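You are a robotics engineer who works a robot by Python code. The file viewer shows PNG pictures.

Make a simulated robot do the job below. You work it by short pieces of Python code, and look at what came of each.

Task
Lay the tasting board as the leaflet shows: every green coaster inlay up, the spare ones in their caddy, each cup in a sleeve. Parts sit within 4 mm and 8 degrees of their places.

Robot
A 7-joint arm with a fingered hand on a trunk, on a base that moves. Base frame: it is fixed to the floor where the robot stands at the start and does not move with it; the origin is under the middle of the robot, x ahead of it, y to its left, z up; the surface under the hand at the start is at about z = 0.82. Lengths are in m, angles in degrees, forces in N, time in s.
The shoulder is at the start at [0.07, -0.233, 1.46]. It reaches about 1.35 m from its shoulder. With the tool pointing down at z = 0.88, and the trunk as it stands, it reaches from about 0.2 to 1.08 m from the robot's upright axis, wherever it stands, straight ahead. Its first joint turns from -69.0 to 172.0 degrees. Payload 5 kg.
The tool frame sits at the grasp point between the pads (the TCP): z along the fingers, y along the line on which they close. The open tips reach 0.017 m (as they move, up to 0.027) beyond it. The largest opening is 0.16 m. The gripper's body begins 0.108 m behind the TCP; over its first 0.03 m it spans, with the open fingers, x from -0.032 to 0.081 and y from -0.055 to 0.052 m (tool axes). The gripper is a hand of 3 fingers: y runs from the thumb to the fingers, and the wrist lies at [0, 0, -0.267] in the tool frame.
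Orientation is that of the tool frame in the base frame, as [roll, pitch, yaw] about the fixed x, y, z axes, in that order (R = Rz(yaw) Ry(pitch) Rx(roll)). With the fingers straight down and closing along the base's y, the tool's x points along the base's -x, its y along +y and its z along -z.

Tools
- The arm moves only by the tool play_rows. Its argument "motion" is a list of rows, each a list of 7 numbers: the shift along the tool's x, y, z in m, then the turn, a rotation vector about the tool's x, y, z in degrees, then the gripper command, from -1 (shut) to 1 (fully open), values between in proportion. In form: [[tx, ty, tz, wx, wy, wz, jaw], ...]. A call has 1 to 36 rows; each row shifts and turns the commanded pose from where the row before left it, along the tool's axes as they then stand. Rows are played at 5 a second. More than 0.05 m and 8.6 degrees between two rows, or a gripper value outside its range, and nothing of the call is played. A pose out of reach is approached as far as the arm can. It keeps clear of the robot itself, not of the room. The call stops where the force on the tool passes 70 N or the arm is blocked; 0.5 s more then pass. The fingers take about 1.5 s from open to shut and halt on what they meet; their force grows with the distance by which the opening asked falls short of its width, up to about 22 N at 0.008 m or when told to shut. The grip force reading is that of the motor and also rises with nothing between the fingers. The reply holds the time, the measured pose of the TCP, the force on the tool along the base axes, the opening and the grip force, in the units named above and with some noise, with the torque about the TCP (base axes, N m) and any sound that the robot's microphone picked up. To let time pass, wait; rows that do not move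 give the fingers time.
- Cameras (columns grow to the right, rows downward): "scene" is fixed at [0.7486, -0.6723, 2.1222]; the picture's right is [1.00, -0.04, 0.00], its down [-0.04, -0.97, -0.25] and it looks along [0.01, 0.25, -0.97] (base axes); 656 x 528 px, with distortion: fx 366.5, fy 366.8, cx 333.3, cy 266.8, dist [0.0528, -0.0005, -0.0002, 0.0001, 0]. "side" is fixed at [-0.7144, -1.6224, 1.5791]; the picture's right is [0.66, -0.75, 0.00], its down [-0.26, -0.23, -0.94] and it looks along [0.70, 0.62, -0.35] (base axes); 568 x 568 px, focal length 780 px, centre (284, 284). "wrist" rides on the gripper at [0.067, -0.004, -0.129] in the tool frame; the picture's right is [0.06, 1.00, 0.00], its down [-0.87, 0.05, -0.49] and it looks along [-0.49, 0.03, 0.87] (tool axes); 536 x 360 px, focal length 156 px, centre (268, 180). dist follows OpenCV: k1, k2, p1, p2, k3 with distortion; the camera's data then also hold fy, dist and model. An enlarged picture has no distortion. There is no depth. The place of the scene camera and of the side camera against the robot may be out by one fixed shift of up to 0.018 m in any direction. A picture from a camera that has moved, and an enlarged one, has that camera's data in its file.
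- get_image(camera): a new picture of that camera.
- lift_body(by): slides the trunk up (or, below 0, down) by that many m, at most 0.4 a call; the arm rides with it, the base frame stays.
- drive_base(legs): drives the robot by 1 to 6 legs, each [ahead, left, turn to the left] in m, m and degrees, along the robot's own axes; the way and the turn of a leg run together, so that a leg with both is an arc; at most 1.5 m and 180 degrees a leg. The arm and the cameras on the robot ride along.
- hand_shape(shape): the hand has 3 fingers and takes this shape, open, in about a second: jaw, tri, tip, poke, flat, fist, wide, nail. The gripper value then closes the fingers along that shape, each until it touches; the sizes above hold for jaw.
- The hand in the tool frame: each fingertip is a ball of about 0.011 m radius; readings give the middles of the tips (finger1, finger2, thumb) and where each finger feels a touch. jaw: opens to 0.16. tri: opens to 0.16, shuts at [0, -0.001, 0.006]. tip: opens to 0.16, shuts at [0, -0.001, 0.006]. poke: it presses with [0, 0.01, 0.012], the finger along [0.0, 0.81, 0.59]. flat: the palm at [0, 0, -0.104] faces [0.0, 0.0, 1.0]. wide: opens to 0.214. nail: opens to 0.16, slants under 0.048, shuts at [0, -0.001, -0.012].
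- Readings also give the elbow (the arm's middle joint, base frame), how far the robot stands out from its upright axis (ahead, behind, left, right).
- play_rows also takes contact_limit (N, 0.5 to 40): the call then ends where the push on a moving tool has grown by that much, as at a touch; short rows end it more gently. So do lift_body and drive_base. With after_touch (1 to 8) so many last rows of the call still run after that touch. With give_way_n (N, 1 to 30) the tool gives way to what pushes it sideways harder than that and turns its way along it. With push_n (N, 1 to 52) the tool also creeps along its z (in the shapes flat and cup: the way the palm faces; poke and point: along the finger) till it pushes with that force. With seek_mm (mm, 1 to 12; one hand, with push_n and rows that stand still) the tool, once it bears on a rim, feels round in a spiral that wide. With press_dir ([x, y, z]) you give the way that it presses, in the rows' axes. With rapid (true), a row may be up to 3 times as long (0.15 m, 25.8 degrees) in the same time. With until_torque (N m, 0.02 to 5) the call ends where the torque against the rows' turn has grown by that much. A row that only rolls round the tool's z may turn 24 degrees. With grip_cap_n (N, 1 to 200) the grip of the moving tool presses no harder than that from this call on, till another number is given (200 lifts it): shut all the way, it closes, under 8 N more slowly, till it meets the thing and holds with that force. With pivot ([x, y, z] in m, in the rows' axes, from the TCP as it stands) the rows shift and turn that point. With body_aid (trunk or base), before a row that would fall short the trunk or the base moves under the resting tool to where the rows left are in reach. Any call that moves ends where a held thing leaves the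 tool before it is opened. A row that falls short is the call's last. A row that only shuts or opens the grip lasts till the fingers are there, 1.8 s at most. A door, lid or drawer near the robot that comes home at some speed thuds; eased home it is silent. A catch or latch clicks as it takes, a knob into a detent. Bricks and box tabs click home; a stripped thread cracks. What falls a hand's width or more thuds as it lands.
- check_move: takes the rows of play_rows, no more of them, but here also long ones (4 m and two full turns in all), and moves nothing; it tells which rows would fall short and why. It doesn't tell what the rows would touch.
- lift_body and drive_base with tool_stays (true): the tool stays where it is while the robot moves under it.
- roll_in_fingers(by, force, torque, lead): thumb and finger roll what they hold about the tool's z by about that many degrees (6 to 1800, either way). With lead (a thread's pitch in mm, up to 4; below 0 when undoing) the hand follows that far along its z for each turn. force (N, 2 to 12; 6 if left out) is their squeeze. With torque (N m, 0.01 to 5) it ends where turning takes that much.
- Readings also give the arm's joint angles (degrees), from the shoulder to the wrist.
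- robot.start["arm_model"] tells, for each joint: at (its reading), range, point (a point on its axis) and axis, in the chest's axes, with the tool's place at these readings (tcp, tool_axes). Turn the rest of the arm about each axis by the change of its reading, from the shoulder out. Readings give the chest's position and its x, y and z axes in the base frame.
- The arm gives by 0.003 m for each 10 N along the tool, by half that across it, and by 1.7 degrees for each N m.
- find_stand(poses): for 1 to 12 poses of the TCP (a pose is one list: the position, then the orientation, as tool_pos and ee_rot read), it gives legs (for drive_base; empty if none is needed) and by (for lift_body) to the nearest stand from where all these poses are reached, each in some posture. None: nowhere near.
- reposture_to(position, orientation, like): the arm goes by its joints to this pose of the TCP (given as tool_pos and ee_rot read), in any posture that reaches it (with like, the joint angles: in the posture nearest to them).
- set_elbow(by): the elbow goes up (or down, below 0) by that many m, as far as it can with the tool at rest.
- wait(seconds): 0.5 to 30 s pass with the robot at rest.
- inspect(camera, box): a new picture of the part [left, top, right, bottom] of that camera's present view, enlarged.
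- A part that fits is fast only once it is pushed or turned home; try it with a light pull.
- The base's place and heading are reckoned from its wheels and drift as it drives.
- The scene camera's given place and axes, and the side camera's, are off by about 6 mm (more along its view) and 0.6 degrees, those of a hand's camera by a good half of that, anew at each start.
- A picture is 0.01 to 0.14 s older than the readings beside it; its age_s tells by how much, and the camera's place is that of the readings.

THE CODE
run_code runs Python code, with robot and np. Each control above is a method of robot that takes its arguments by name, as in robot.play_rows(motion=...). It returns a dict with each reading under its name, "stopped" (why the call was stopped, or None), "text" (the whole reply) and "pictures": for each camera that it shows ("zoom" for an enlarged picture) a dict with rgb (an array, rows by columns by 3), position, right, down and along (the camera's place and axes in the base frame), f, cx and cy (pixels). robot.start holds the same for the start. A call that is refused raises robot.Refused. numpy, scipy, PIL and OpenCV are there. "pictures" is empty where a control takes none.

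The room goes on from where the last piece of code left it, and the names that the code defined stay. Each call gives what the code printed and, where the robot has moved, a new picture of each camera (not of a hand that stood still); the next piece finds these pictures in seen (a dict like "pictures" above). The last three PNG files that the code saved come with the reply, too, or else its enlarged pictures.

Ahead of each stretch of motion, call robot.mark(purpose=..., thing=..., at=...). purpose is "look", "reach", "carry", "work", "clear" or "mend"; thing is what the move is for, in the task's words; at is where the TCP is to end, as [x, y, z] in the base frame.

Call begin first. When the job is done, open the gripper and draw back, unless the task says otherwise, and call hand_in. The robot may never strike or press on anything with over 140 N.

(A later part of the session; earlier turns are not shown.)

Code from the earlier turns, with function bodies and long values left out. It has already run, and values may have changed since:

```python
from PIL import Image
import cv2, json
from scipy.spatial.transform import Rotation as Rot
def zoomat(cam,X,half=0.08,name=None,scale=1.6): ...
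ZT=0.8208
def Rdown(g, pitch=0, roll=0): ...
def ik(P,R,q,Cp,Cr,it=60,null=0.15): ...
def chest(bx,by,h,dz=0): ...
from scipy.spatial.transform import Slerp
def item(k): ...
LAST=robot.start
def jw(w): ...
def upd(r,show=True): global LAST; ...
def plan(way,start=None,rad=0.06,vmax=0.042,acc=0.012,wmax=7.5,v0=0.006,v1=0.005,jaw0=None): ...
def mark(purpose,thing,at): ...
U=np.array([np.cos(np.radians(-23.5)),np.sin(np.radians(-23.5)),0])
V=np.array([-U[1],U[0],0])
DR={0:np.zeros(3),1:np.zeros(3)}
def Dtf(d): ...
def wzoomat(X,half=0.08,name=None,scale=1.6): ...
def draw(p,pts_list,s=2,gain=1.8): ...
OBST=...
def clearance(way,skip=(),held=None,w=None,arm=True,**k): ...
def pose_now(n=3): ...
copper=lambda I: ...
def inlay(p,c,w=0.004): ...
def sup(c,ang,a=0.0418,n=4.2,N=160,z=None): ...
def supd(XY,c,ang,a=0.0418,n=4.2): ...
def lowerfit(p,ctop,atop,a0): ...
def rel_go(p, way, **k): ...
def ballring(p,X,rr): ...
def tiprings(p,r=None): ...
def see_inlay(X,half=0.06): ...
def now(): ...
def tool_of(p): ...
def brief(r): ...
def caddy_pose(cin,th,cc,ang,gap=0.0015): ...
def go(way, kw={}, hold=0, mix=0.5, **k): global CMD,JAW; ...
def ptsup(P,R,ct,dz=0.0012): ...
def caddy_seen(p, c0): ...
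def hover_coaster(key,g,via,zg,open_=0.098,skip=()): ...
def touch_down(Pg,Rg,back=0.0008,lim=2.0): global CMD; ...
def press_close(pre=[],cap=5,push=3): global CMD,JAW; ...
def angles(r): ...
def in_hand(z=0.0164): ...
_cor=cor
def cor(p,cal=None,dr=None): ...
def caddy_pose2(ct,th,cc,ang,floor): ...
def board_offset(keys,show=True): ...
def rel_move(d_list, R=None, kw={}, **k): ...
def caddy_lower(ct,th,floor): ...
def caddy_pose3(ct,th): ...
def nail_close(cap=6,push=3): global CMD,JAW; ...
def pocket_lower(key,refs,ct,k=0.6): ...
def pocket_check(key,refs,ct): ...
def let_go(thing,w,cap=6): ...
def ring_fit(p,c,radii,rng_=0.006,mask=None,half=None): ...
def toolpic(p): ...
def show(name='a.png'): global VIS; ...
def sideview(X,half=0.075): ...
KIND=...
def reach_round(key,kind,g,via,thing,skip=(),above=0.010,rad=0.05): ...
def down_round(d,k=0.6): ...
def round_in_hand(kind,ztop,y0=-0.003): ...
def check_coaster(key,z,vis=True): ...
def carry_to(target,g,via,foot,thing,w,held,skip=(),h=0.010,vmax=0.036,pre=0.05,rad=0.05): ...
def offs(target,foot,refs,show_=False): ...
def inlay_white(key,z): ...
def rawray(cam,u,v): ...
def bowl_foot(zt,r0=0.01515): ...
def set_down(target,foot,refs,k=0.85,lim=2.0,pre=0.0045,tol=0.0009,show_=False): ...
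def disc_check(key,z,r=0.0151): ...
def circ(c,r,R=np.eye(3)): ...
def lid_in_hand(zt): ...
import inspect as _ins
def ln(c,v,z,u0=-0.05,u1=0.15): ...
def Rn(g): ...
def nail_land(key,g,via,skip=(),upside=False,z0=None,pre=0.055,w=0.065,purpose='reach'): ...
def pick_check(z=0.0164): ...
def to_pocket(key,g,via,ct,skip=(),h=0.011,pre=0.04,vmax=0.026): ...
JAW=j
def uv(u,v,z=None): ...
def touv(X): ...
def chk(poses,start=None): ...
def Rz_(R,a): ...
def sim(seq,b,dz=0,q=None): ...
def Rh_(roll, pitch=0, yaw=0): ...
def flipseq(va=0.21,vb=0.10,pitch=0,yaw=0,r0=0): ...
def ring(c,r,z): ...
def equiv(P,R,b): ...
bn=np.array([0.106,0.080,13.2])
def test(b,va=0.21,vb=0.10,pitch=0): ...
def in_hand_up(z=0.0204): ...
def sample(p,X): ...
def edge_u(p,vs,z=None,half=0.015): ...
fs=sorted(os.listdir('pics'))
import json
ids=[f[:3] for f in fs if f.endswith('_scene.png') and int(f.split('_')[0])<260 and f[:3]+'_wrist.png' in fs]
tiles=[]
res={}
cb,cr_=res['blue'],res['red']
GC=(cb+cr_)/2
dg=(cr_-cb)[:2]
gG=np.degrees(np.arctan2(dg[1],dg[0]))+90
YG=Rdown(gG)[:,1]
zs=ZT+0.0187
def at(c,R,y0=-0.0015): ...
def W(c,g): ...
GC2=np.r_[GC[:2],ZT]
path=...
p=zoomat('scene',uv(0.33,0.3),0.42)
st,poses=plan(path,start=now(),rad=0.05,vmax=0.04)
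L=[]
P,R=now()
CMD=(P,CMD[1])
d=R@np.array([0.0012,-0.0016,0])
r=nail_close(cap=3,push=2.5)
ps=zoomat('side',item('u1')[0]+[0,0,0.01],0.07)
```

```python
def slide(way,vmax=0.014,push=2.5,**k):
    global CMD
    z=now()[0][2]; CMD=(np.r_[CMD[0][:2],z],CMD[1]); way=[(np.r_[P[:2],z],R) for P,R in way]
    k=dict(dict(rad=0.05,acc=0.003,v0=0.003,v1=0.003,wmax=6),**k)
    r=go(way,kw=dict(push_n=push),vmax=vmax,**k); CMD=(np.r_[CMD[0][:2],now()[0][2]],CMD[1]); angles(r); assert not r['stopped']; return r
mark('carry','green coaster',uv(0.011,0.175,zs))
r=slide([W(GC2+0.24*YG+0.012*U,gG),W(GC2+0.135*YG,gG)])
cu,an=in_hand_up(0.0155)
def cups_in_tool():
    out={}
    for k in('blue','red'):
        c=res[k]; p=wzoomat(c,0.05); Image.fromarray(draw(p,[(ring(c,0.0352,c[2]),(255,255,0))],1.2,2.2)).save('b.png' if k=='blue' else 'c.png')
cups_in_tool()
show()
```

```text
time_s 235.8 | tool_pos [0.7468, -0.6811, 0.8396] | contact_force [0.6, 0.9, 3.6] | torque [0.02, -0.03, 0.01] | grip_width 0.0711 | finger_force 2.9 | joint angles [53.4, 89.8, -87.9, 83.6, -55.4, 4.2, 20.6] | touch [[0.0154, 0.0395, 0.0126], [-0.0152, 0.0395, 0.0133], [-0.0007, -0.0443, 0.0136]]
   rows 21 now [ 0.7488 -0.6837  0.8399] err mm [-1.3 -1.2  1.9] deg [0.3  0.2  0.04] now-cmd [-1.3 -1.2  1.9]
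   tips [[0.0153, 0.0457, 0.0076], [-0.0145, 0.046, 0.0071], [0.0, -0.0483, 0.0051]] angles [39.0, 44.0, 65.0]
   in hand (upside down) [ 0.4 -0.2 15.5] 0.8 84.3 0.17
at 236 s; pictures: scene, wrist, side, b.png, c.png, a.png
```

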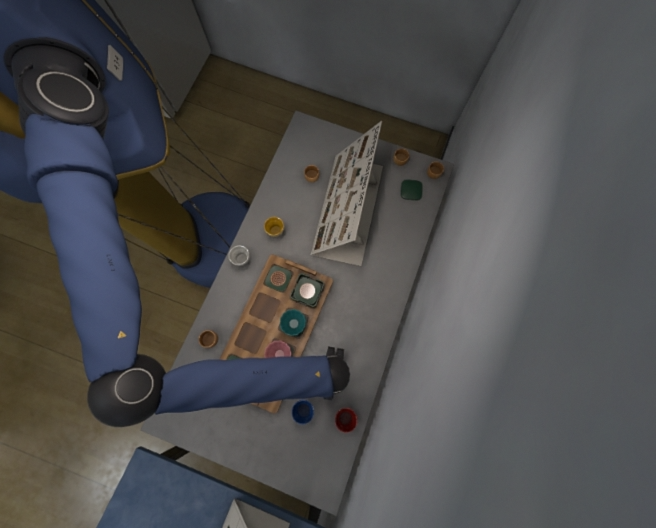

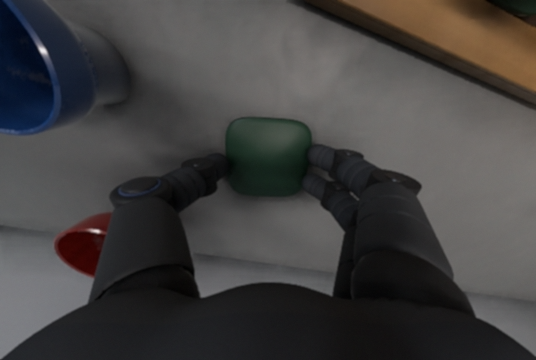

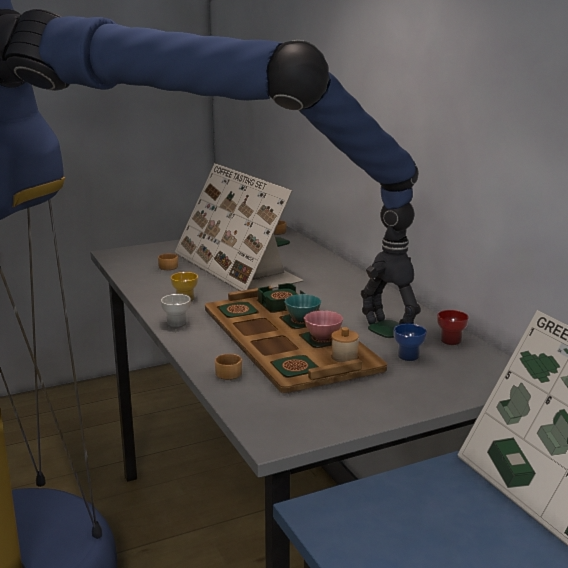

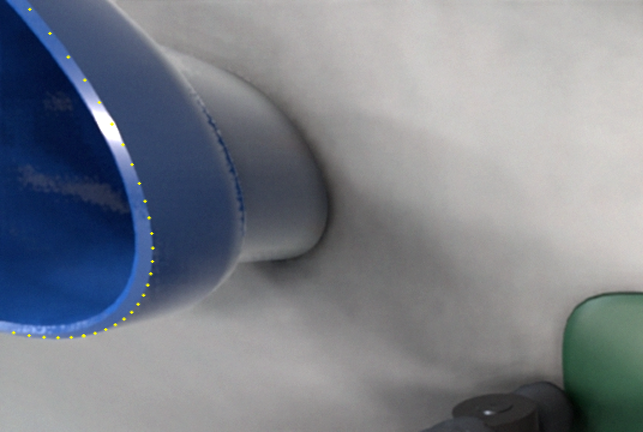

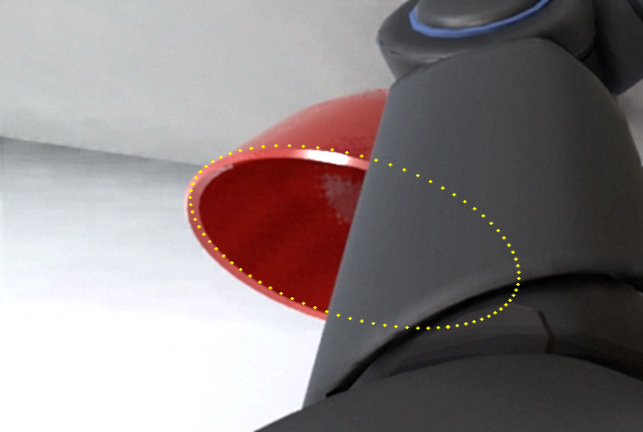

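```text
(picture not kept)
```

```python
OBST['blue']=(res['blue'],0.0355); OBST['red']=(res['red'],0.0355)
def lane(vend,u1=0.10):
    return [W(GC2-0.10*YG,gG),W(uv(0.553,0.105),48),W(uv(0.50,0.098),8),W(uv(0.42,0.108),-23.5),W(uv(0.25,min(vend,0.12)),-23.5),W(uv(u1,min(vend,0.132)),-23.5)]
way=lane(0.175)
print(clearance(way,w=0.072,rad=0.03))
r=slide(way[:1],vmax=0.011,v1=0.008); cu,an=in_hand_up(0.0155); assert abs(cu[0])<0.004 and r['finger_force']>2
r=slide(way[1:],vmax=0.018,rad=0.03,v0=0.006,wmax=7); cu,an=in_hand_up(0.0155)
show()
```

```text
clearance: {'blue': (2, 10), 'red': (2, 10)} of 49 ik err 0.0 q end [  33.  114. -120.  107.   -5.    3.  115.]
0.0022942443975883173
time_s 240.9 | tool_pos [0.6999, -0.9101, 0.8382] | contact_force [-0.2, -0.2, 3.6] | torque [0.06, -0.01, 0.01] | grip_width 0.0708 | finger_force 2.6 | joint angles [46.5, 87.7, -88.8, 53.8, -52.4, 22.6, -0.6] | touch [[0.015, 0.0397, 0.0128], [-0.0142, 0.0399, 0.013], [0.0002, -0.0409, 0.0137]]
   rows 23 now [ 0.6995 -0.9122  0.84  ] err mm [-0.3 -0.2  0.1] deg [ 0.08 -0.29  0.11] now-cmd [-0.9 -0.9 -0.4]
   tips [[0.0153, 0.0457, 0.0076], [-0.0145, 0.046, 0.0071], [-0.0002, -0.0473, 0.0047]] angles [41.0, 44.0, 55.0]
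   in hand (upside down) [ 0.6 -0.1 15.5] 0.8 83.9 0.08
time_s 248.5 | tool_pos [0.2693, -0.7454, 0.84] | contact_force [0.7, -0.6, 1.8] | torque [-0.02, -0.04, 0.01] | grip_width 0.0677 | finger_force 3.0 | joint angles [33.5, 114.8, -120.5, 107.5, -4.3, 2.5, 114.4] | touch [[0.015, 0.038, 0.0137], [-0.0144, 0.039, 0.0142], [0.0003, -0.0397, 0.0123]]
   rows 36 now [ 0.271  -0.7469  0.8417] err mm [0.2 1.5 1.7] deg [ 0.09 -0.15 -0.19] now-cmd [-0.4  0.6  1.4]
   tips [[0.0149, 0.0434, 0.0074], [-0.0155, 0.0439, 0.0074], [-0.0002, -0.0473, 0.0047]] angles [49.0, 54.0, 45.0]
   in hand (upside down) [ 0.9 -1.  15.5] 1.0 83.0 0.09
at 248 s; pictures: scene, wrist, side, a.png
```

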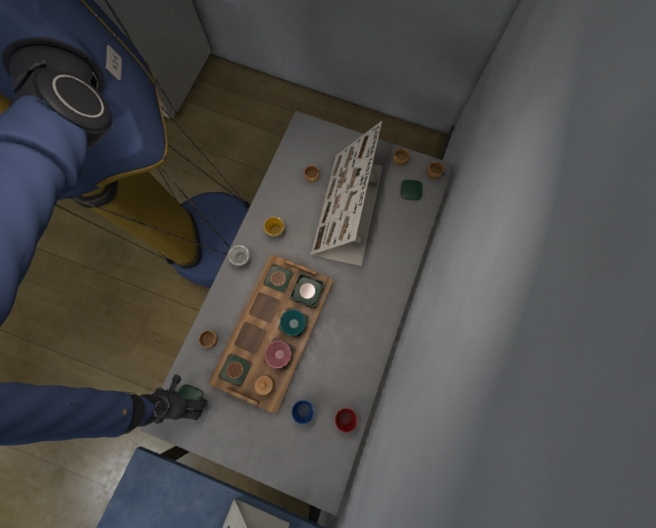

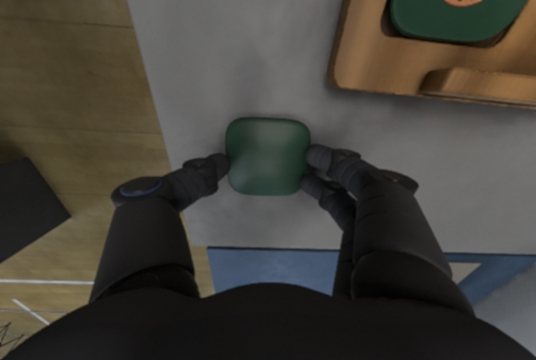

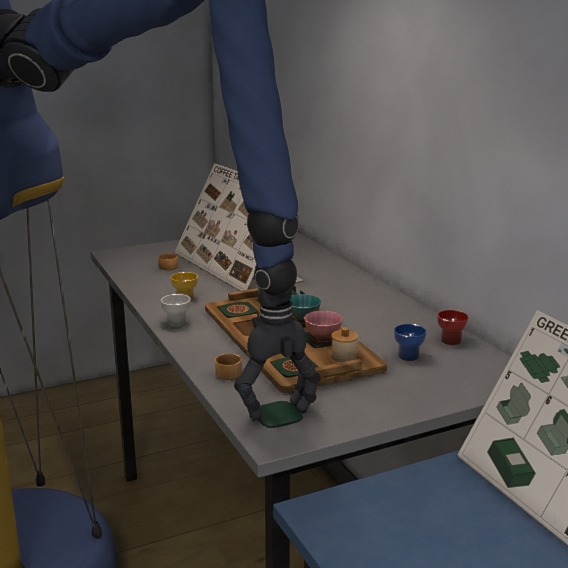

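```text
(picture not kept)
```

```python
def coaster_vs_edge(vs,z=0.0145):
    cu,an=in_hand_up(z); p=wzoomat(uv(0,np.mean(vs)),0.06); eu=edge_u(p,vs,half=0.012); P,R=tool_of(p); c=touv(P+R@cu)
    print('   edge',(eu*1000).round(1),'centre inside by %.1f mm, v %.3f'%((c[0]-np.median(eu))*1000,c[1])); return c[0]-np.median(eu),c[1]
du,vv=coaster_vs_edge(np.linspace(0.17,0.24,5),0.0175)
VA=0.175; INS=0.0115
d=-(du-INS)*U+(VA-vv)*V; print(d)
r=slide([(CMD[0]+d,Rot.from_rotvec([0,0,np.radians(-0.8)]).as_matrix()@CMD[1])],vmax=0.010,push=3.5,v1=0.002,mix=0)
du,vv=coaster_vs_edge(np.linspace(0.24,0.29,5),0.0165)
ps=zoomat('side',uv(0.0,VA,ZT+0.01),0.08); Image.fromarray(draw(ps,[],1.2,2.4)).save('b.png')
show()
```

```text
in hand (upside down) [ 0.1 -0.9 17.5] 1.0 84.1 0.07
   edge [-0.3 -0.3 -0.3 -0.2  0.1] centre inside by 100.7 mm, v 0.134
[-0.0653  0.0735  0.    ]
time_s 251.3 | tool_pos [0.2022, -0.6739, 0.8405] | contact_force [0.4, -0.5, 3.3] | torque [-0.02, -0.05, 0.01] | grip_width 0.0673 | finger_force 2.5 | joint angles [33.3, 115.3, -128.8, 115.9, 3.6, -5.6, 111.7] | touch [[0.0157, 0.0385, 0.0139], [-0.0142, 0.0393, 0.0139], [-0.0002, -0.0399, 0.0136]]
   rows 12 now [ 0.2055 -0.6744  0.8398] err mm [-0.5 -0.4 -1.9] deg [ 0.04 -0.24  0.18] now-cmd [-0.5 -0.4 -1.9]
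   tips [[0.0149, 0.0434, 0.0074], [-0.0155, 0.0439, 0.0074], [-0.0002, -0.0473, 0.0047]] angles [53.0, 55.0, 50.0]
   in hand (upside down) [ 0.3 -0.5 16.5] 0.9 83.6 0.09
   edge [0.5 0.5 0.5 0.4 0.4] centre inside by 11.4 mm, v 0.174
at 251 s; pictures: scene, wrist, side, b.png, a.png
```

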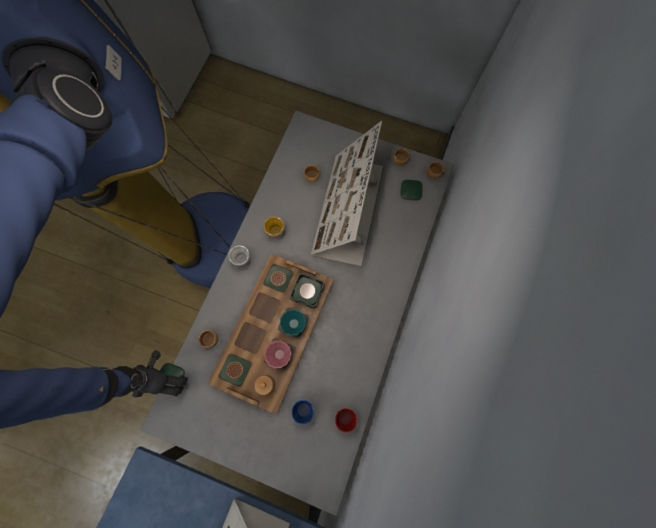

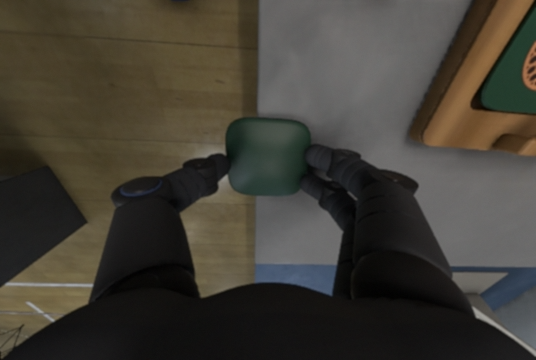

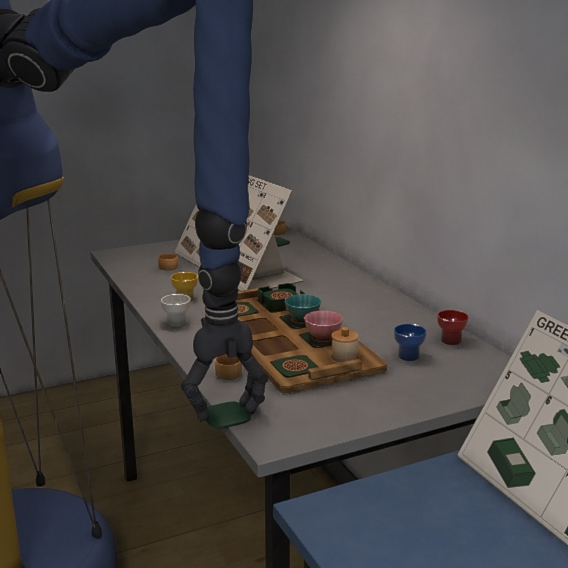

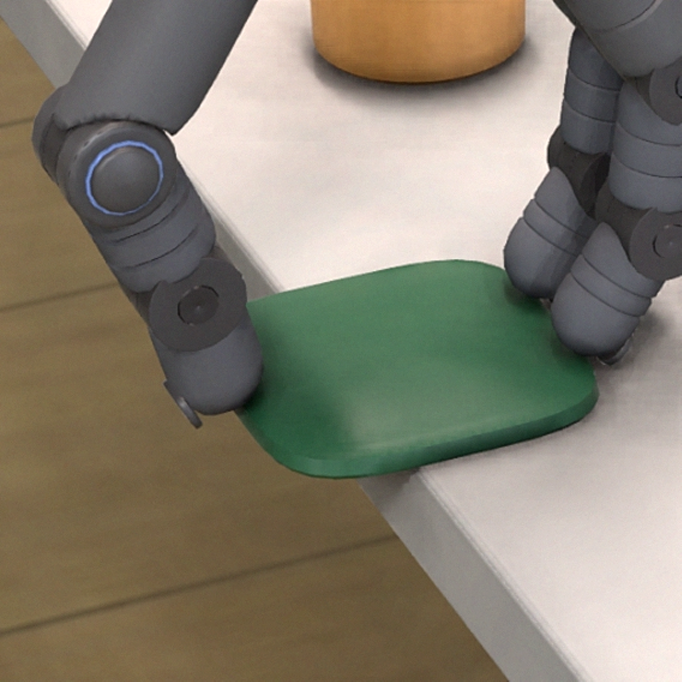

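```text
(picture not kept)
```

```python
def release_slide():
    global JAW,CMD
    mark('clear','green coaster',now()[0]+[0,0,0.05]); j=jw(0.090)
    r=upd(robot.play_rows(motion=[[0,0,-0.0012,0,0,0,j],[0,0,0,0,0,0,j],[0,0,0,0,0,0,j]],grip_cap_n=3)); JAW=j; CMD=(CMD[0]+[0,0,0.0012],CMD[1]); angles(r); return r
r=release_slide(); assert r['grip_width']>0.082
du,vv=coaster_vs_edge(np.linspace(0.24,0.29,5),0.017)
c,a=item('u2'); g=a+90; Pg,Rg=W(c,g); P=now()[0]
way=[(P+[0,0,0.035],CMD[1]),(P+[0.06,0.02,0.115],Rn(-15)),((0.55,-0.55,0.965),Rn(25)),((0.88,-0.46,0.945),Rn(62)),((1.0,-0.335,0.915),Rn(68)),(Pg+[-0.02,-0.07,0.06],Rn(g-4)),(Pg+[0,0,0.05],Rg),(Pg+[0,0,0.016],Rg)]
cl=clearance(way,rad=0.04); clearance([(Pg,Rg)],start=way[-1],arm=False); assert cl>0.008
mark('reach','green coaster',Pg); r=go(way,rad=0.04); assert not r['stopped']
cu,an=in_hand_up(now()[0][2]-ZT-0.003)
show()
```

```text
time_s 253.0 | tool_pos [0.2041, -0.674, 0.8404] | contact_force [0.5, -0.5, -1.0] | torque [-0.02, 0.02, 0.0] | grip_width 0.0901 | finger_force 0.1 | joint angles [33.2, 115.3, -128.5, 115.9, 3.3, -5.5, 111.8] | mean force [-0.11, 0.06, 0.42]
   tips [[0.0152, 0.055, 0.0077], [-0.015, 0.0555, 0.0074], [-0.0001, -0.0574, 0.0049]] angles [None, None, None]
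   in hand (upside down) [-0.7 -2.  17. ] 0.9 84.2 0.07
   edge [1. 1. 1. 1. 1.] centre inside by 10.8 mm, v 0.176
   clearance: {'wall': (20, 48), 'sl3': (31, 65), 'sl4': (31, 65), 'tealP': (49, 29)} of 66 ik err 0.019 q end [ 70.  29. -80.  52. -79. -14.  43.]
   clearance: {'sl3': (26, 1), 'sl4': (26, 1)} of 2 ik err 0 q end [  33.  115. -128.  116.    3.   -6.  112.]
time_s 261.2 | tool_pos [1.0855, -0.017, 0.8559] | contact_force [-0.1, 0.1, -0.1] | torque [-0.03, 0.0, 0.0] | grip_width 0.0902 | finger_force 0.1 | joint angles [77.5, 31.2, -97.7, 60.2, -71.6, -2.0, 51.2]
   rows 34 now [ 1.0865 -0.0192  0.857 ] err mm [-2.  -2.3  2.4] deg [0.14 0.05 0.05] now-cmd [-2.  -0.7  5.7]
   in hand (upside down) [-1.7  0.5 34.1] 0.8 85.3 0.13
at 261 s; pictures: scene, wrist, side, a.png
```

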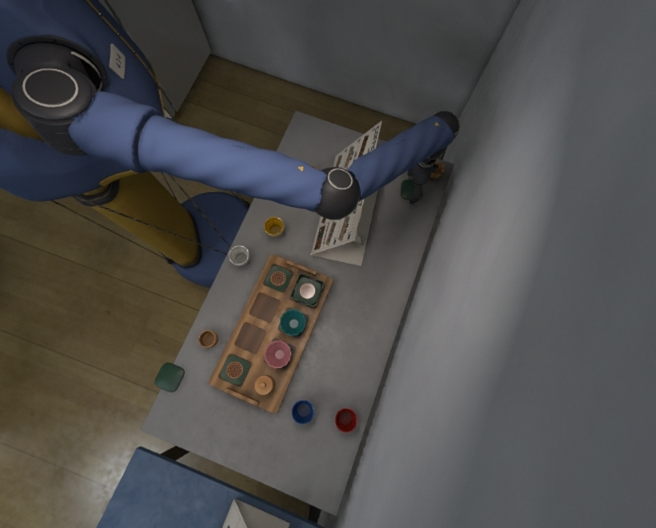

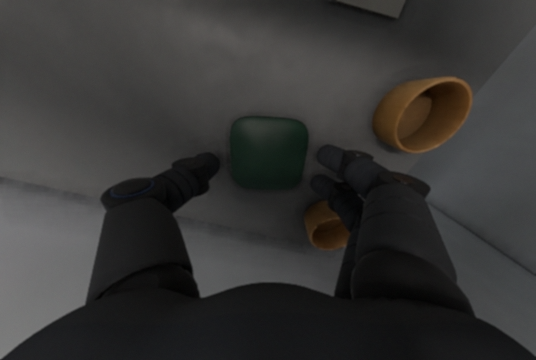

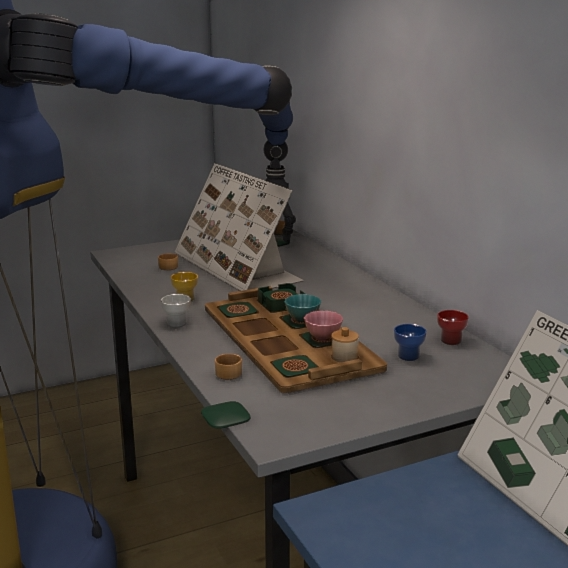

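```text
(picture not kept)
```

```python
P,R=now(); d=R@np.array([cu[0],cu[1]+0.0013,0]); k=0.75
r=rel_move([[k*d[0],k*d[1],-0.008],[k*d[0],k*d[1],zs-0.005-P[2]]],kw=dict(contact_limit=2.0),rad=0.003,vmax=0.0045,v0=0.004,v1=0.002); angles(r); assert r['stopped']
r=nail_close(cap=2.7,push=3); cu,an=in_hand_up(0.0155); assert r['finger_force']>1.8 and r['grip_width']>0.067 and abs(cu[0])<0.003
mark('carry','green coaster',uv(0.011,0.07,zs))
way=[W(uv(0.557,0.95),72),W(uv(0.552,0.72),68),W(GC2+0.24*YG+0.012*U,gG-3),W(GC2+0.135*YG,gG)]
assert clearance(way,w=0.072)>0.008
r=slide(way,vmax=0.024,push=3.2,rad=0.1); cu,an=in_hand_up(0.0165); cups_in_tool()
show()
```

```text
time_s 262.9 | tool_pos [1.0861, -0.0154, 0.8385] | contact_force [-0.7, -0.2, 0.0] | torque [-0.05, 0.05, 0.0] | grip_width 0.0908 | finger_force 0.1 | joint angles [76.4, 30.3, -97.8, 58.4, -70.7, -2.2, 50.4] | touch [None, None, [-0.0023, -0.0643, 0.0167]]
   >> stopped in row 6: the force on the tool changed by as much as was asked; the commanded pose now lies on the row's line, as far along as the tool got {}
   rows 6 now [ 1.088  -0.0174  0.8394] err mm [-2.   0.  11.5] deg [ 0.12 -0.13 -0.05] now-cmd [-2.  0.  0.]
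   tips [[0.0152, 0.055, 0.0077], [-0.015, 0.0555, 0.0074], [-0.0001, -0.0574, 0.0049]] angles [None, None, 60.0]
time_s 264.8 | tool_pos [1.086, -0.015, 0.8386] | contact_force [-0.2, -0.2, 2.5] | torque [-0.11, -0.02, 0.02] | grip_width 0.0726 | finger_force 2.6 | joint angles [76.4, 30.2, -97.8, 58.3, -70.7, -2.2, 50.4] | mean force [-0.36, -0.31, 2.41] | touch [[0.015, 0.039, 0.0118], [-0.0156, 0.0392, 0.0132], [-0.0006, -0.0493, 0.0151]]
   tips [[0.0157, 0.0453, 0.0063], [-0.0154, 0.0445, 0.0062], [0.0, -0.0495, 0.0046]] angles [41.0, 53.0, 89.0]
   in hand (upside down) [-0.5 -1.9 15.5] 0.4 84.8 0.14
   clearance: {'leaf': (49, 18), 'blue': (40, 38), 'red': (40, 38), 'sl3': (41, 0), 'sl4': (36, 0)} of 39 ik err 0.0 q end [ 62.  89. -97.  82. -55.   5.  20.]
time_s 273.3 | tool_pos [0.7505, -0.6815, 0.8387] | contact_force [1.2, 1.4, 4.3] | torque [-0.05, -0.02, 0.0] | grip_width 0.0716 | finger_force 3.0 | joint angles [58.0, 89.6, -92.5, 83.4, -55.4, 4.1, 20.5] | touch [[0.0153, 0.0395, 0.0127], [-0.0157, 0.0394, 0.0121], [-0.001, -0.047, 0.0153]]
   rows 38 now [ 0.7515 -0.6823  0.8396] err mm [1.4 0.2 0.2] deg [0.21 0.11 0.05] now-cmd [1.4 0.2 0.2]
   tips [[0.0157, 0.0453, 0.0063], [-0.0154, 0.0458, 0.0055], [0.0, -0.0475, 0.0049]] angles [48.0, 46.0, 87.0]
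   in hand (upside down) [-0.9 -0.9 16.5] 0.6 85.2 0.1
at 273 s; pictures: scene, wrist, side, b.png, c.png, a.png
```

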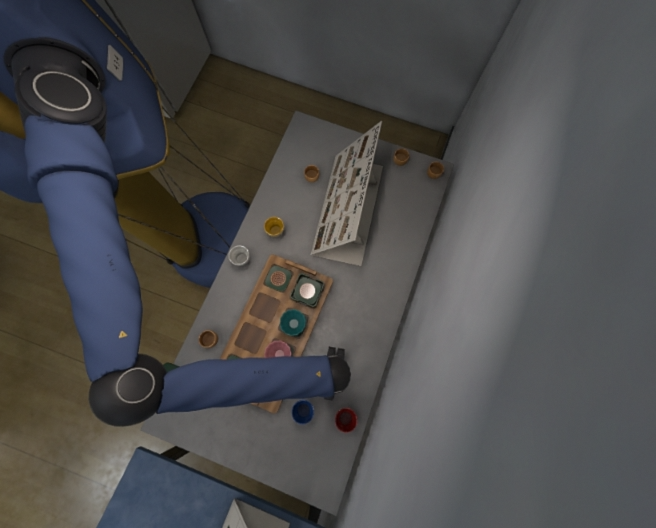

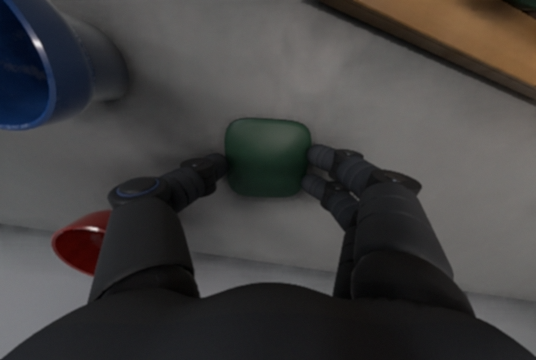

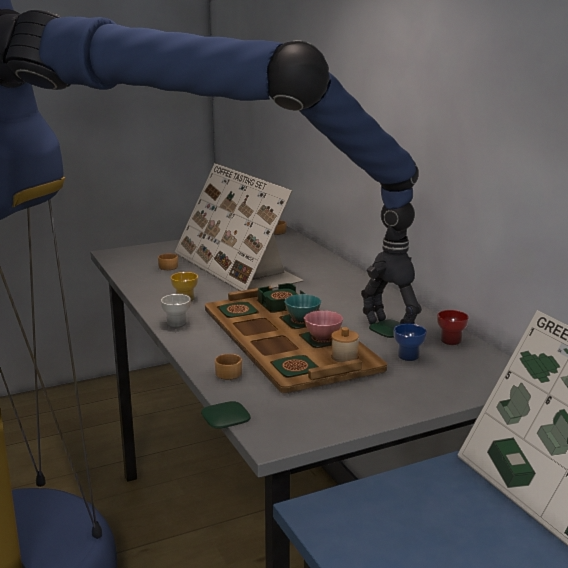

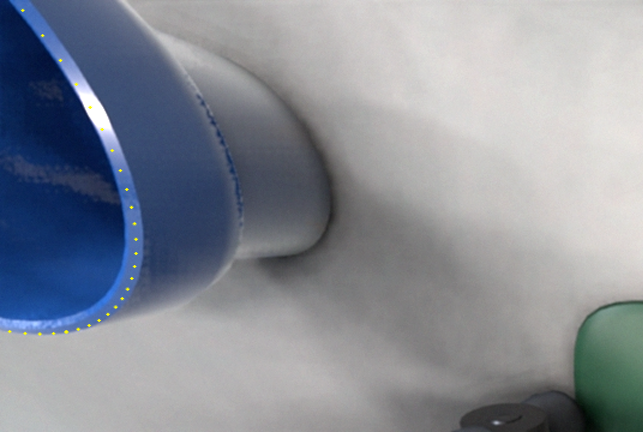

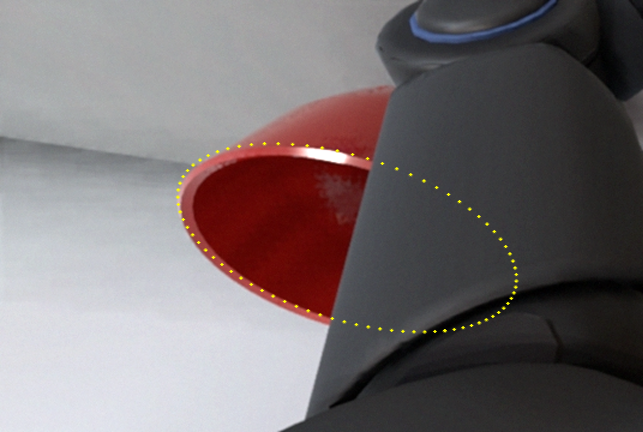

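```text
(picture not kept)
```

```python
VB_=0.072
r=slide([W(GC2+0.10*YG,gG),W(GC2-0.10*YG,gG)],vmax=0.012,v1=0.008,push=3.2,mix=0.8,rad=0.02); cu,an=in_hand_up(0.0165); assert abs(cu[0])<0.004 and r['finger_force']>1.8
way=[W(uv(0.553,0.105),48),W(uv(0.50,0.098),8),W(uv(0.42,0.098),-23.5),W(uv(0.25,0.08),-23.5),W(uv(0.06,VB_),-24)]
r=slide(way,vmax=0.019,rad=0.03,v0=0.006,wmax=7.5,push=3.2)
du,vv=coaster_vs_edge(np.linspace(0.225,0.28,5),0.017)
d=-(du-INS)*U+(VB_-vv)*V; print(d); assert np.linalg.norm(d)<0.06
r=slide([(CMD[0]+d,CMD[1])],vmax=0.008,push=3.2,v1=0.002,mix=0)
du,vv=coaster_vs_edge(np.linspace(0.235,0.29,5),0.0165)
ps=zoomat('side',uv(0.0,0.12,ZT+0.01),0.12); Image.fromarray(draw(ps,[],1.2,2.4)).save('b.png')
show()
```

```text
time_s 277.9 | tool_pos [0.7005, -0.9129, 0.8384] | contact_force [0.7, 1.4, 3.9] | torque [0.01, 0.0, 0.02] | grip_width 0.0714 | finger_force 2.7 | joint angles [50.8, 87.1, -93.3, 52.4, -52.9, 23.4, -1.3] | touch [[0.0158, 0.0386, 0.0131], [-0.0151, 0.0389, 0.0135], [-0.0007, -0.0439, 0.0128]]
   rows 21 now [ 0.7006 -0.915   0.8391] err mm [ 0.7 -3.  -0.5] deg [0.23 0.13 0.13] now-cmd [ 2.  -2.9 -1.1]
   tips [[0.0152, 0.0447, 0.0063], [-0.0145, 0.0445, 0.0064], [0.0, -0.0475, 0.0049]] angles [48.0, 52.0, 66.0]
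   in hand (upside down) [-0.7 -1.1 16.5] 0.7 84.9 0.12
time_s 286.2 | tool_pos [0.21, -0.7893, 0.8383] | contact_force [1.6, 0.1, 3.9] | torque [-0.03, 0.01, 0.01] | grip_width 0.0711 | finger_force 2.2 | joint angles [38.1, 115.5, -130.0, 102.5, 0.2, 6.6, 111.2] | touch [[0.0149, 0.0396, 0.0129], [-0.0148, 0.0392, 0.0129], [-0.0003, -0.0446, 0.0144]]
   rows 37 now [ 0.2098 -0.7905  0.8382] err mm [-0.3 -3.  -0.9] deg [-0.1  -0.35  0.01] now-cmd [ 0.6 -5.1  0.4]
   tips [[0.0152, 0.0447, 0.0063], [-0.0145, 0.0445, 0.0064], [0.0, -0.0475, 0.0049]] angles [52.0, 51.0, 73.0]
   in hand (upside down) [-1.  -0.9 17. ] 0.8 85.0 0.09
   edge [ -5.9 -10.7  -6.2  -1.    4.5] centre inside by 67.8 mm, v 0.068
[-0.0501  0.026   0.    ]
time_s 288.4 | tool_pos [0.1583, -0.7618, 0.8399] | contact_force [1.5, -0.4, 4.1] | torque [-0.02, -0.06, -0.01] | grip_width 0.071 | finger_force 2.7 | joint angles [39.1, 116.2, -136.5, 105.1, 5.2, 4.3, 108.9] | touch [[0.0157, 0.0391, 0.0135], [-0.0157, 0.0395, 0.0131], [0.0005, -0.0406, 0.0134]]
   rows 9 now [ 0.1606 -0.7631  0.8396] err mm [ 1.4 -3.7  1.4] deg [ 0.11 -0.21  0.2 ] now-cmd [ 1.4 -3.7  1.4]
   tips [[0.0152, 0.0459, 0.0053], [-0.0145, 0.0445, 0.0064], [0.0, -0.0475, 0.0049]] angles [50.0, 53.0, 51.0]
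   in hand (upside down) [-0.8 -0.6 16.5] 0.9 84.6 0.1
   edge [ 2.3 -7.  -0.2 -1.4 -2.6] centre inside by 7.4 mm, v 0.074
at 288 s; pictures: scene, wrist, side, b.png, a.png
```

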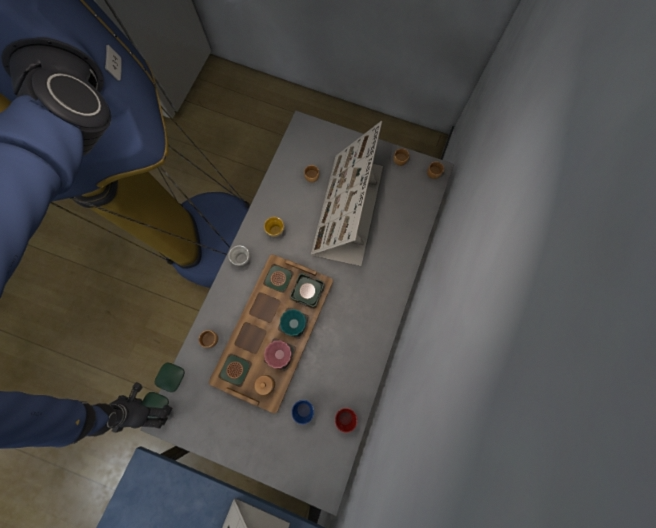

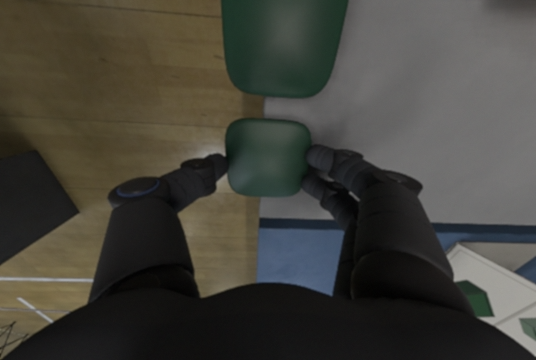

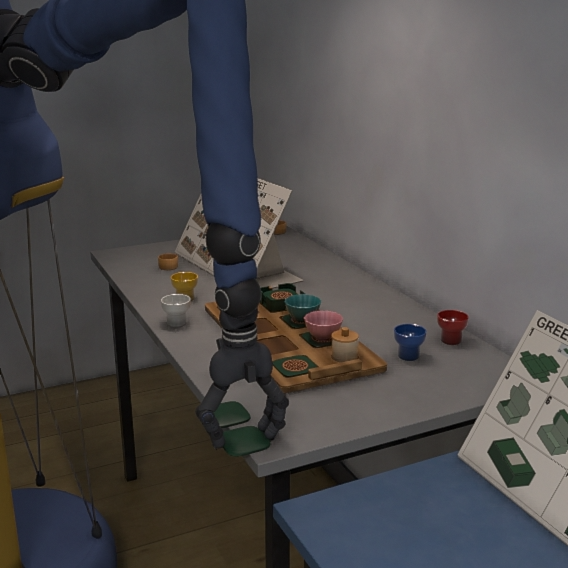

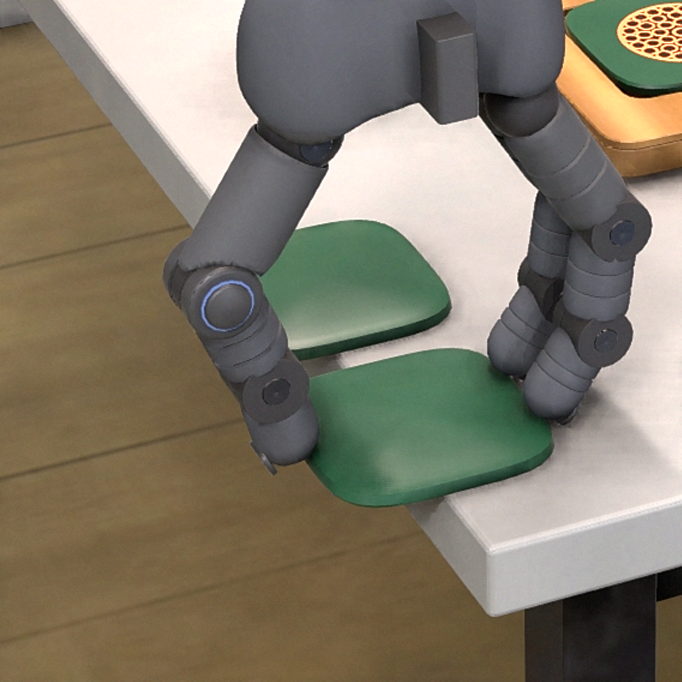

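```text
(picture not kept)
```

```python
def coaster_vs_edge2(z=0.0165,vs=(0.123,0.124,0.015,0.018)):
    cu,an=in_hand_up(z); p=wzoomat(uv(0,0.07),0.09); eu=edge_u(p,vs,half=0.008); P,R=tool_of(p); c=touv(P+R@cu)
    print('   edge',(eu*1000).round(1),'centre inside by %.1f mm, v %.3f'%((c[0]-np.median(eu))*1000,c[1])); assert np.ptp(eu)<0.003; return c[0]-np.median(eu),c[1]
du,vv=coaster_vs_edge2()
mark('mend','green coaster',now()[0]+(INS-du)*U)
r=slide([(CMD[0]+(INS-du)*U,CMD[1])],vmax=0.003,push=3.2,v1=0.002,mix=0)
du,vv=coaster_vs_edge2()
show()
```

```text
in hand (upside down) [-0.8 -0.7 16.5] 0.9 84.6 0.11
   edge [ 0.  0. -0.  0.] centre inside by 6.0 mm, v 0.074
time_s 289.2 | tool_pos [0.162, -0.7646, 0.8383] | contact_force [-1.3, 0.4, 5.3] | torque [-0.01, 0.0, 0.04] | grip_width 0.0702 | finger_force 2.6 | joint angles [38.9, 116.2, -135.8, 104.9, 4.7, 4.5, 109.1] | touch [[0.0146, 0.038, 0.0133], [-0.0146, 0.0381, 0.0137], [0.0002, -0.0416, 0.0125]]
   rows 2 now [ 0.1644 -0.7639  0.8398] err mm [ 0.1 -2.3  0.2] deg [ 0.02 -0.1   0.23] now-cmd [ 0.1 -2.3  0.2]
   tips [[0.0153, 0.0437, 0.0058], [-0.0147, 0.0446, 0.0064], [-0.0005, -0.0493, 0.0053]] angles [53.0, 48.0, 43.0]
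   in hand (upside down) [-0.8 -2.  16.5] 0.8 84.5 0.1
   edge [-0.3 -0.3 -0.3 -0.3] centre inside by 8.7 mm, v 0.075
at 289 s; pictures: scene, wrist, side, a.png
```

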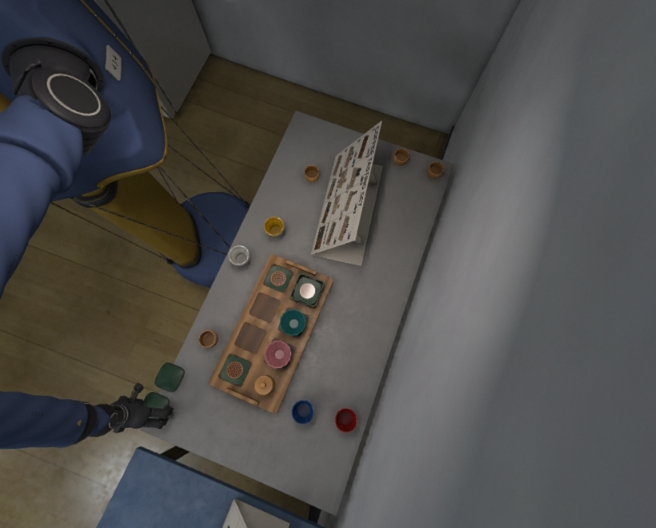

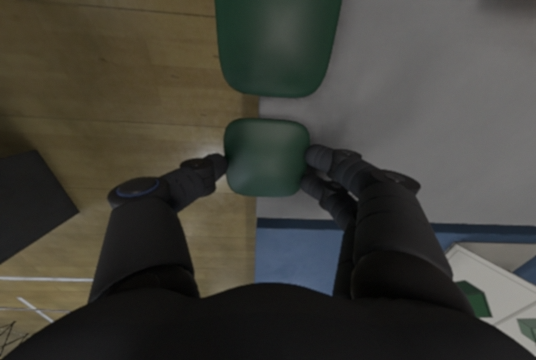

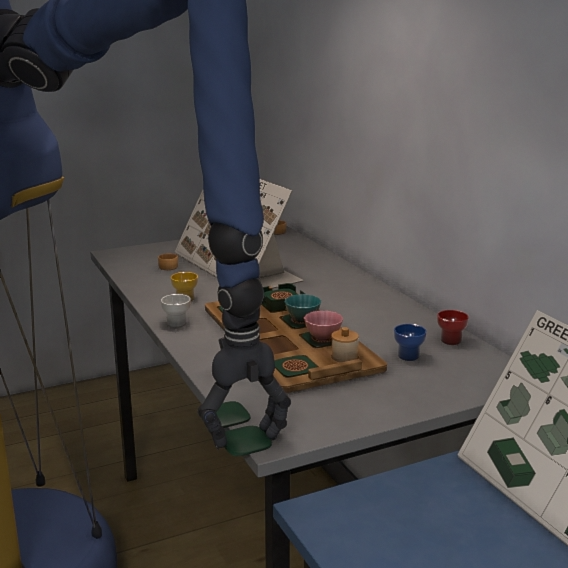

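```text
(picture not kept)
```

```python
r=slide([(CMD[0]+0.0033*U,CMD[1])],vmax=0.003,push=3.0,v1=0.002,mix=0)
r=release_slide(); assert r['grip_width']>0.082
du,vv=coaster_vs_edge2(0.017)
def test2(h,va=VA,vb=VB_):
    b=np.array([bn[0],bn[1],h]); top=(uv(0.0,vb,0.89),Rdown(-23.5)); H=Rh_(0); top2=(uv(0.011,va,0.89),Rdown(66.5))
    seq=[equiv(*top,bn+t*(b-bn)) for t in (0,0.33,0.66,1)]
    seq+=[equiv(P,R,b) for P,R in [(uv(-0.075,vb,0.85),H),(uv(-0.025,vb,0.824),H),(uv(-0.025,vb,0.89),H),(uv(-0.07,vb,0.824),H),(uv(-0.025,va,0.824),H),(uv(-0.07,va,0.86),H),top2,(uv(0.011,va,0.843),Rdown(66.5)),(item('F2')[0]+[0,0,0.06],Rdown(65)),(item('F2')[0]+[0,0,0.02],Rdown(65)),(uv(0.011,vb,0.86),Rdown(66.5))]]
    t=chk(seq).split('\n')[0]
    q=np.array(LAST['joint angles']); cp,cr=chest(*bn); Q=[]; E=0; prev=now()
    for P1,R1 in seq:
        sl=Slerp([0,1],Rot.from_matrix([prev[1],R1]))
        for s in np.linspace(0,1,9)[1:]: q,e,pts=ik(prev[0]+s*(P1-prev[0]),sl(s).as_matrix(),q,cp,cr,it=10,null=0.04); E=max(E,e)
        Q.append(q); prev=(P1,R1)
    print(h,'err',round(E,3),'q',Q[3].round(0),Q[5].round(0),Q[8].round(0),Q[11].round(0),Q[13].round(0),t[:150])
for h in (-35,-45,-50,-55,-60): test2(h)
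show()
```

```text
time_s 290.0 | tool_pos [0.1677, -0.7665, 0.8389] | contact_force [-0.4, 0.7, 4.2] | torque [0.01, 0.0, -0.03] | grip_width 0.07 | finger_force 2.9 | joint angles [38.7, 116.2, -135.3, 104.8, 4.3, 4.6, 109.3] | touch [[0.0149, 0.0386, 0.0134], [-0.0159, 0.039, 0.0128], [-0.0006, -0.0412, 0.0124]]
   rows 2 now [ 0.1685 -0.7661  0.8387] err mm [ 1.2 -3.2 -1.1] deg [ 0.12 -0.17  0.23] now-cmd [ 1.2 -3.2 -1.1]
   tips [[0.0153, 0.0437, 0.0058], [-0.0147, 0.0446, 0.0064], [-0.0005, -0.0493, 0.0053]] angles [56.0, 49.0, 41.0]
time_s 291.7 | tool_pos [0.1678, -0.7656, 0.8396] | contact_force [-0.5, -1.6, -0.5] | torque [0.02, 0.0, 0.0] | grip_width 0.089 | finger_force 0.1 | joint angles [38.7, 116.2, -135.0, 105.0, 4.2, 4.5, 109.3] | mean force [0.0, 0.08, 0.24]
   tips [[0.0147, 0.0548, 0.0071], [-0.015, 0.0554, 0.0059], [-0.0003, -0.0569, 0.0049]] angles [None, None, None]
   in hand (upside down) [-2.4 -2.5 17. ] 0.7 84.9 0.09
   edge [ 0.   0.1 -0.2 -0.3] centre inside by 14.2 mm, v 0.074
-35 err 0.018 q [ 30.  83. -51. 104. -71. -11.  95.] [ -3.  71. -76.  82.  78.  14.  79.] [-15.  69. -63.  94.  72.  15.  65.] [ 16.  74. -36. 110. -77. -21.  14.] [ 70.  42. -94. 108. -78. -19.  54.] every row is in reach
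-45 err 0.019 q [ 42.  68. -53.  99. -84. -17.  93.] [ -1.  68. -63.  84.  58.  23.  71.] [ -9.  65. -58.  95.  55.  20.  59.] [ 47.  65. -67. 106. -78. -20.  14.] [ 74.  30. -98. 102. -77. -17.  51.] every row is in reach
-50 err 0.014 q [ 51.  62. -62.  97. -84. -17.  93.] [  4.  65. -64.  85.  50.  25.  68.] [ -3.  64. -60.  95.  48.  21.  57.] [ 56.  59. -76. 104. -78. -20.  14.] [ 75.  24. -99.  99. -77. -16.  49.] every row is in reach
-55 err 0.011 q [ 58.  57. -70.  94. -84. -17.  92.] [ 10.  63. -65.  85.  43.  27.  65.] [  3.  61. -62.  95.  41.  22.  54.] [ 62.  53. -83. 102. -78. -19.  14.] [  75.   18. -100.   96.  -77.  -15.   47.] every row is in reach
-60 err 0.011 q [ 63.  50. -75.  91. -84. -16.  91.] [ 15.  59. -66.  84.  35.  29.  61.] [  7.  58. -62.  94.  34.  23.  52.] [ 66.  47. -88.  99. -77. -18.  13.] [  76.   12. -101.   93.  -77.  -14.   45.] every row is in reach
at 292 s; pictures: scene, wrist, side, a.png
```

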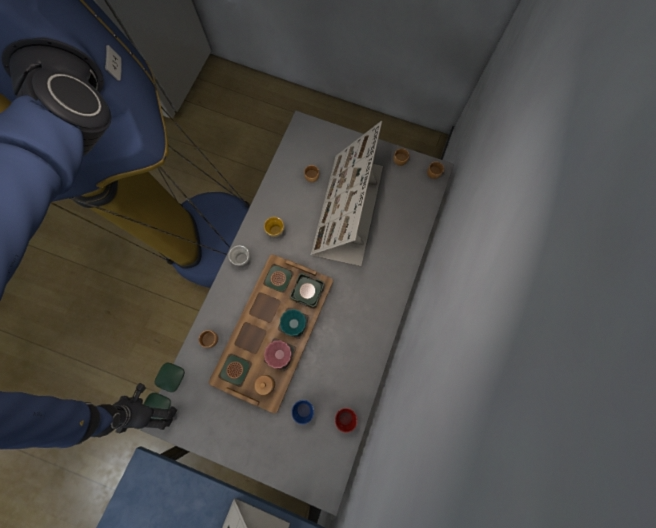

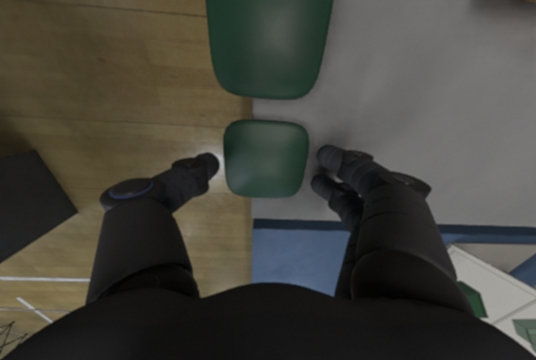

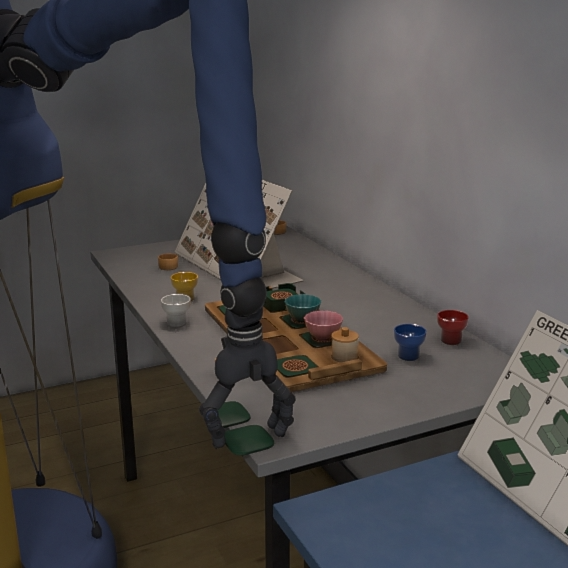

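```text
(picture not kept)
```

```python
P=now()[0]; mark('reach','green coaster',uv(-0.024,VB_,ZT+0.0035))
way=[(P+[0,0,0.03],CMD[1]),(uv(-0.075,0.078,0.885),Rh_(0,48),jw(0.05))]
r=go(way,rad=0.025,vmax=0.03); assert not r['stopped']
P0,R0=now()
r=upd(robot.drive_base(legs=[[0,0,-60]],tool_stays=True)); print(r['text'][-700:])
P1,R1=now(); print((P1-P0)*1000,np.degrees(Rot.from_matrix(R1@R0.T).as_rotvec()))
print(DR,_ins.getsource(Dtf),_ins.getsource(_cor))
show()
```

```text
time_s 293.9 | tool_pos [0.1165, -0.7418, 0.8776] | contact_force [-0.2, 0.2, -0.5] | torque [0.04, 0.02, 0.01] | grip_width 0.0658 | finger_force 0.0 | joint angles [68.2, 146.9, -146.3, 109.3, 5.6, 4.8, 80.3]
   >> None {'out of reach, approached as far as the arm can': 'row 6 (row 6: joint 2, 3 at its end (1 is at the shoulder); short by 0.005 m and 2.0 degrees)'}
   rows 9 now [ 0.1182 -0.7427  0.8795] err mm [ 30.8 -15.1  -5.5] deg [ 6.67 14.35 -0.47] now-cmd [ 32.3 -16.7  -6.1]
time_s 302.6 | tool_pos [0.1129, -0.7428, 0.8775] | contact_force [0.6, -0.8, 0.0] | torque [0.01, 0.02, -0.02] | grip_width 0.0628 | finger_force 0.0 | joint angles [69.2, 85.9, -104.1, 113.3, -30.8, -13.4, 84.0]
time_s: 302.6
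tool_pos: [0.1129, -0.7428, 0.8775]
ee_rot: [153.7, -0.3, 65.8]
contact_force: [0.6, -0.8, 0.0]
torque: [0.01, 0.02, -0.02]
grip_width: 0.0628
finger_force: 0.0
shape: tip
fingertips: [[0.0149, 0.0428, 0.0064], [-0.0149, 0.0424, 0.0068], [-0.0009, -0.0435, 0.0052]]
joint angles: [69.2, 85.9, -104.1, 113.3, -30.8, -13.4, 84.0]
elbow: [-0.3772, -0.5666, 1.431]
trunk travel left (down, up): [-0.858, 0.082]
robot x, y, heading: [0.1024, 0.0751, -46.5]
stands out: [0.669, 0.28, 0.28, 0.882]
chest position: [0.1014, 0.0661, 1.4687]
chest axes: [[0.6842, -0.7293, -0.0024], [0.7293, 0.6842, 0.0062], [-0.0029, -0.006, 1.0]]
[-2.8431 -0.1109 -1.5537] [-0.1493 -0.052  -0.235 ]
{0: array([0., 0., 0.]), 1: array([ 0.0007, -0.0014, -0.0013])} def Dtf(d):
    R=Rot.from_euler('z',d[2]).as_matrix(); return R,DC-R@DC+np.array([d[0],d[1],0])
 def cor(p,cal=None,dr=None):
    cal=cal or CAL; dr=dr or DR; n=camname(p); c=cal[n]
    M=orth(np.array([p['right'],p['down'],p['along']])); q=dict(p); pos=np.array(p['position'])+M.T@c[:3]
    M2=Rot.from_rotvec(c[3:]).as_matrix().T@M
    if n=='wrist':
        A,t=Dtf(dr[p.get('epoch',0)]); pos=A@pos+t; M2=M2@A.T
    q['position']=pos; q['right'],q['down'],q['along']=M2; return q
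at 303 s; pictures: scene, wrist, side, a.png
```

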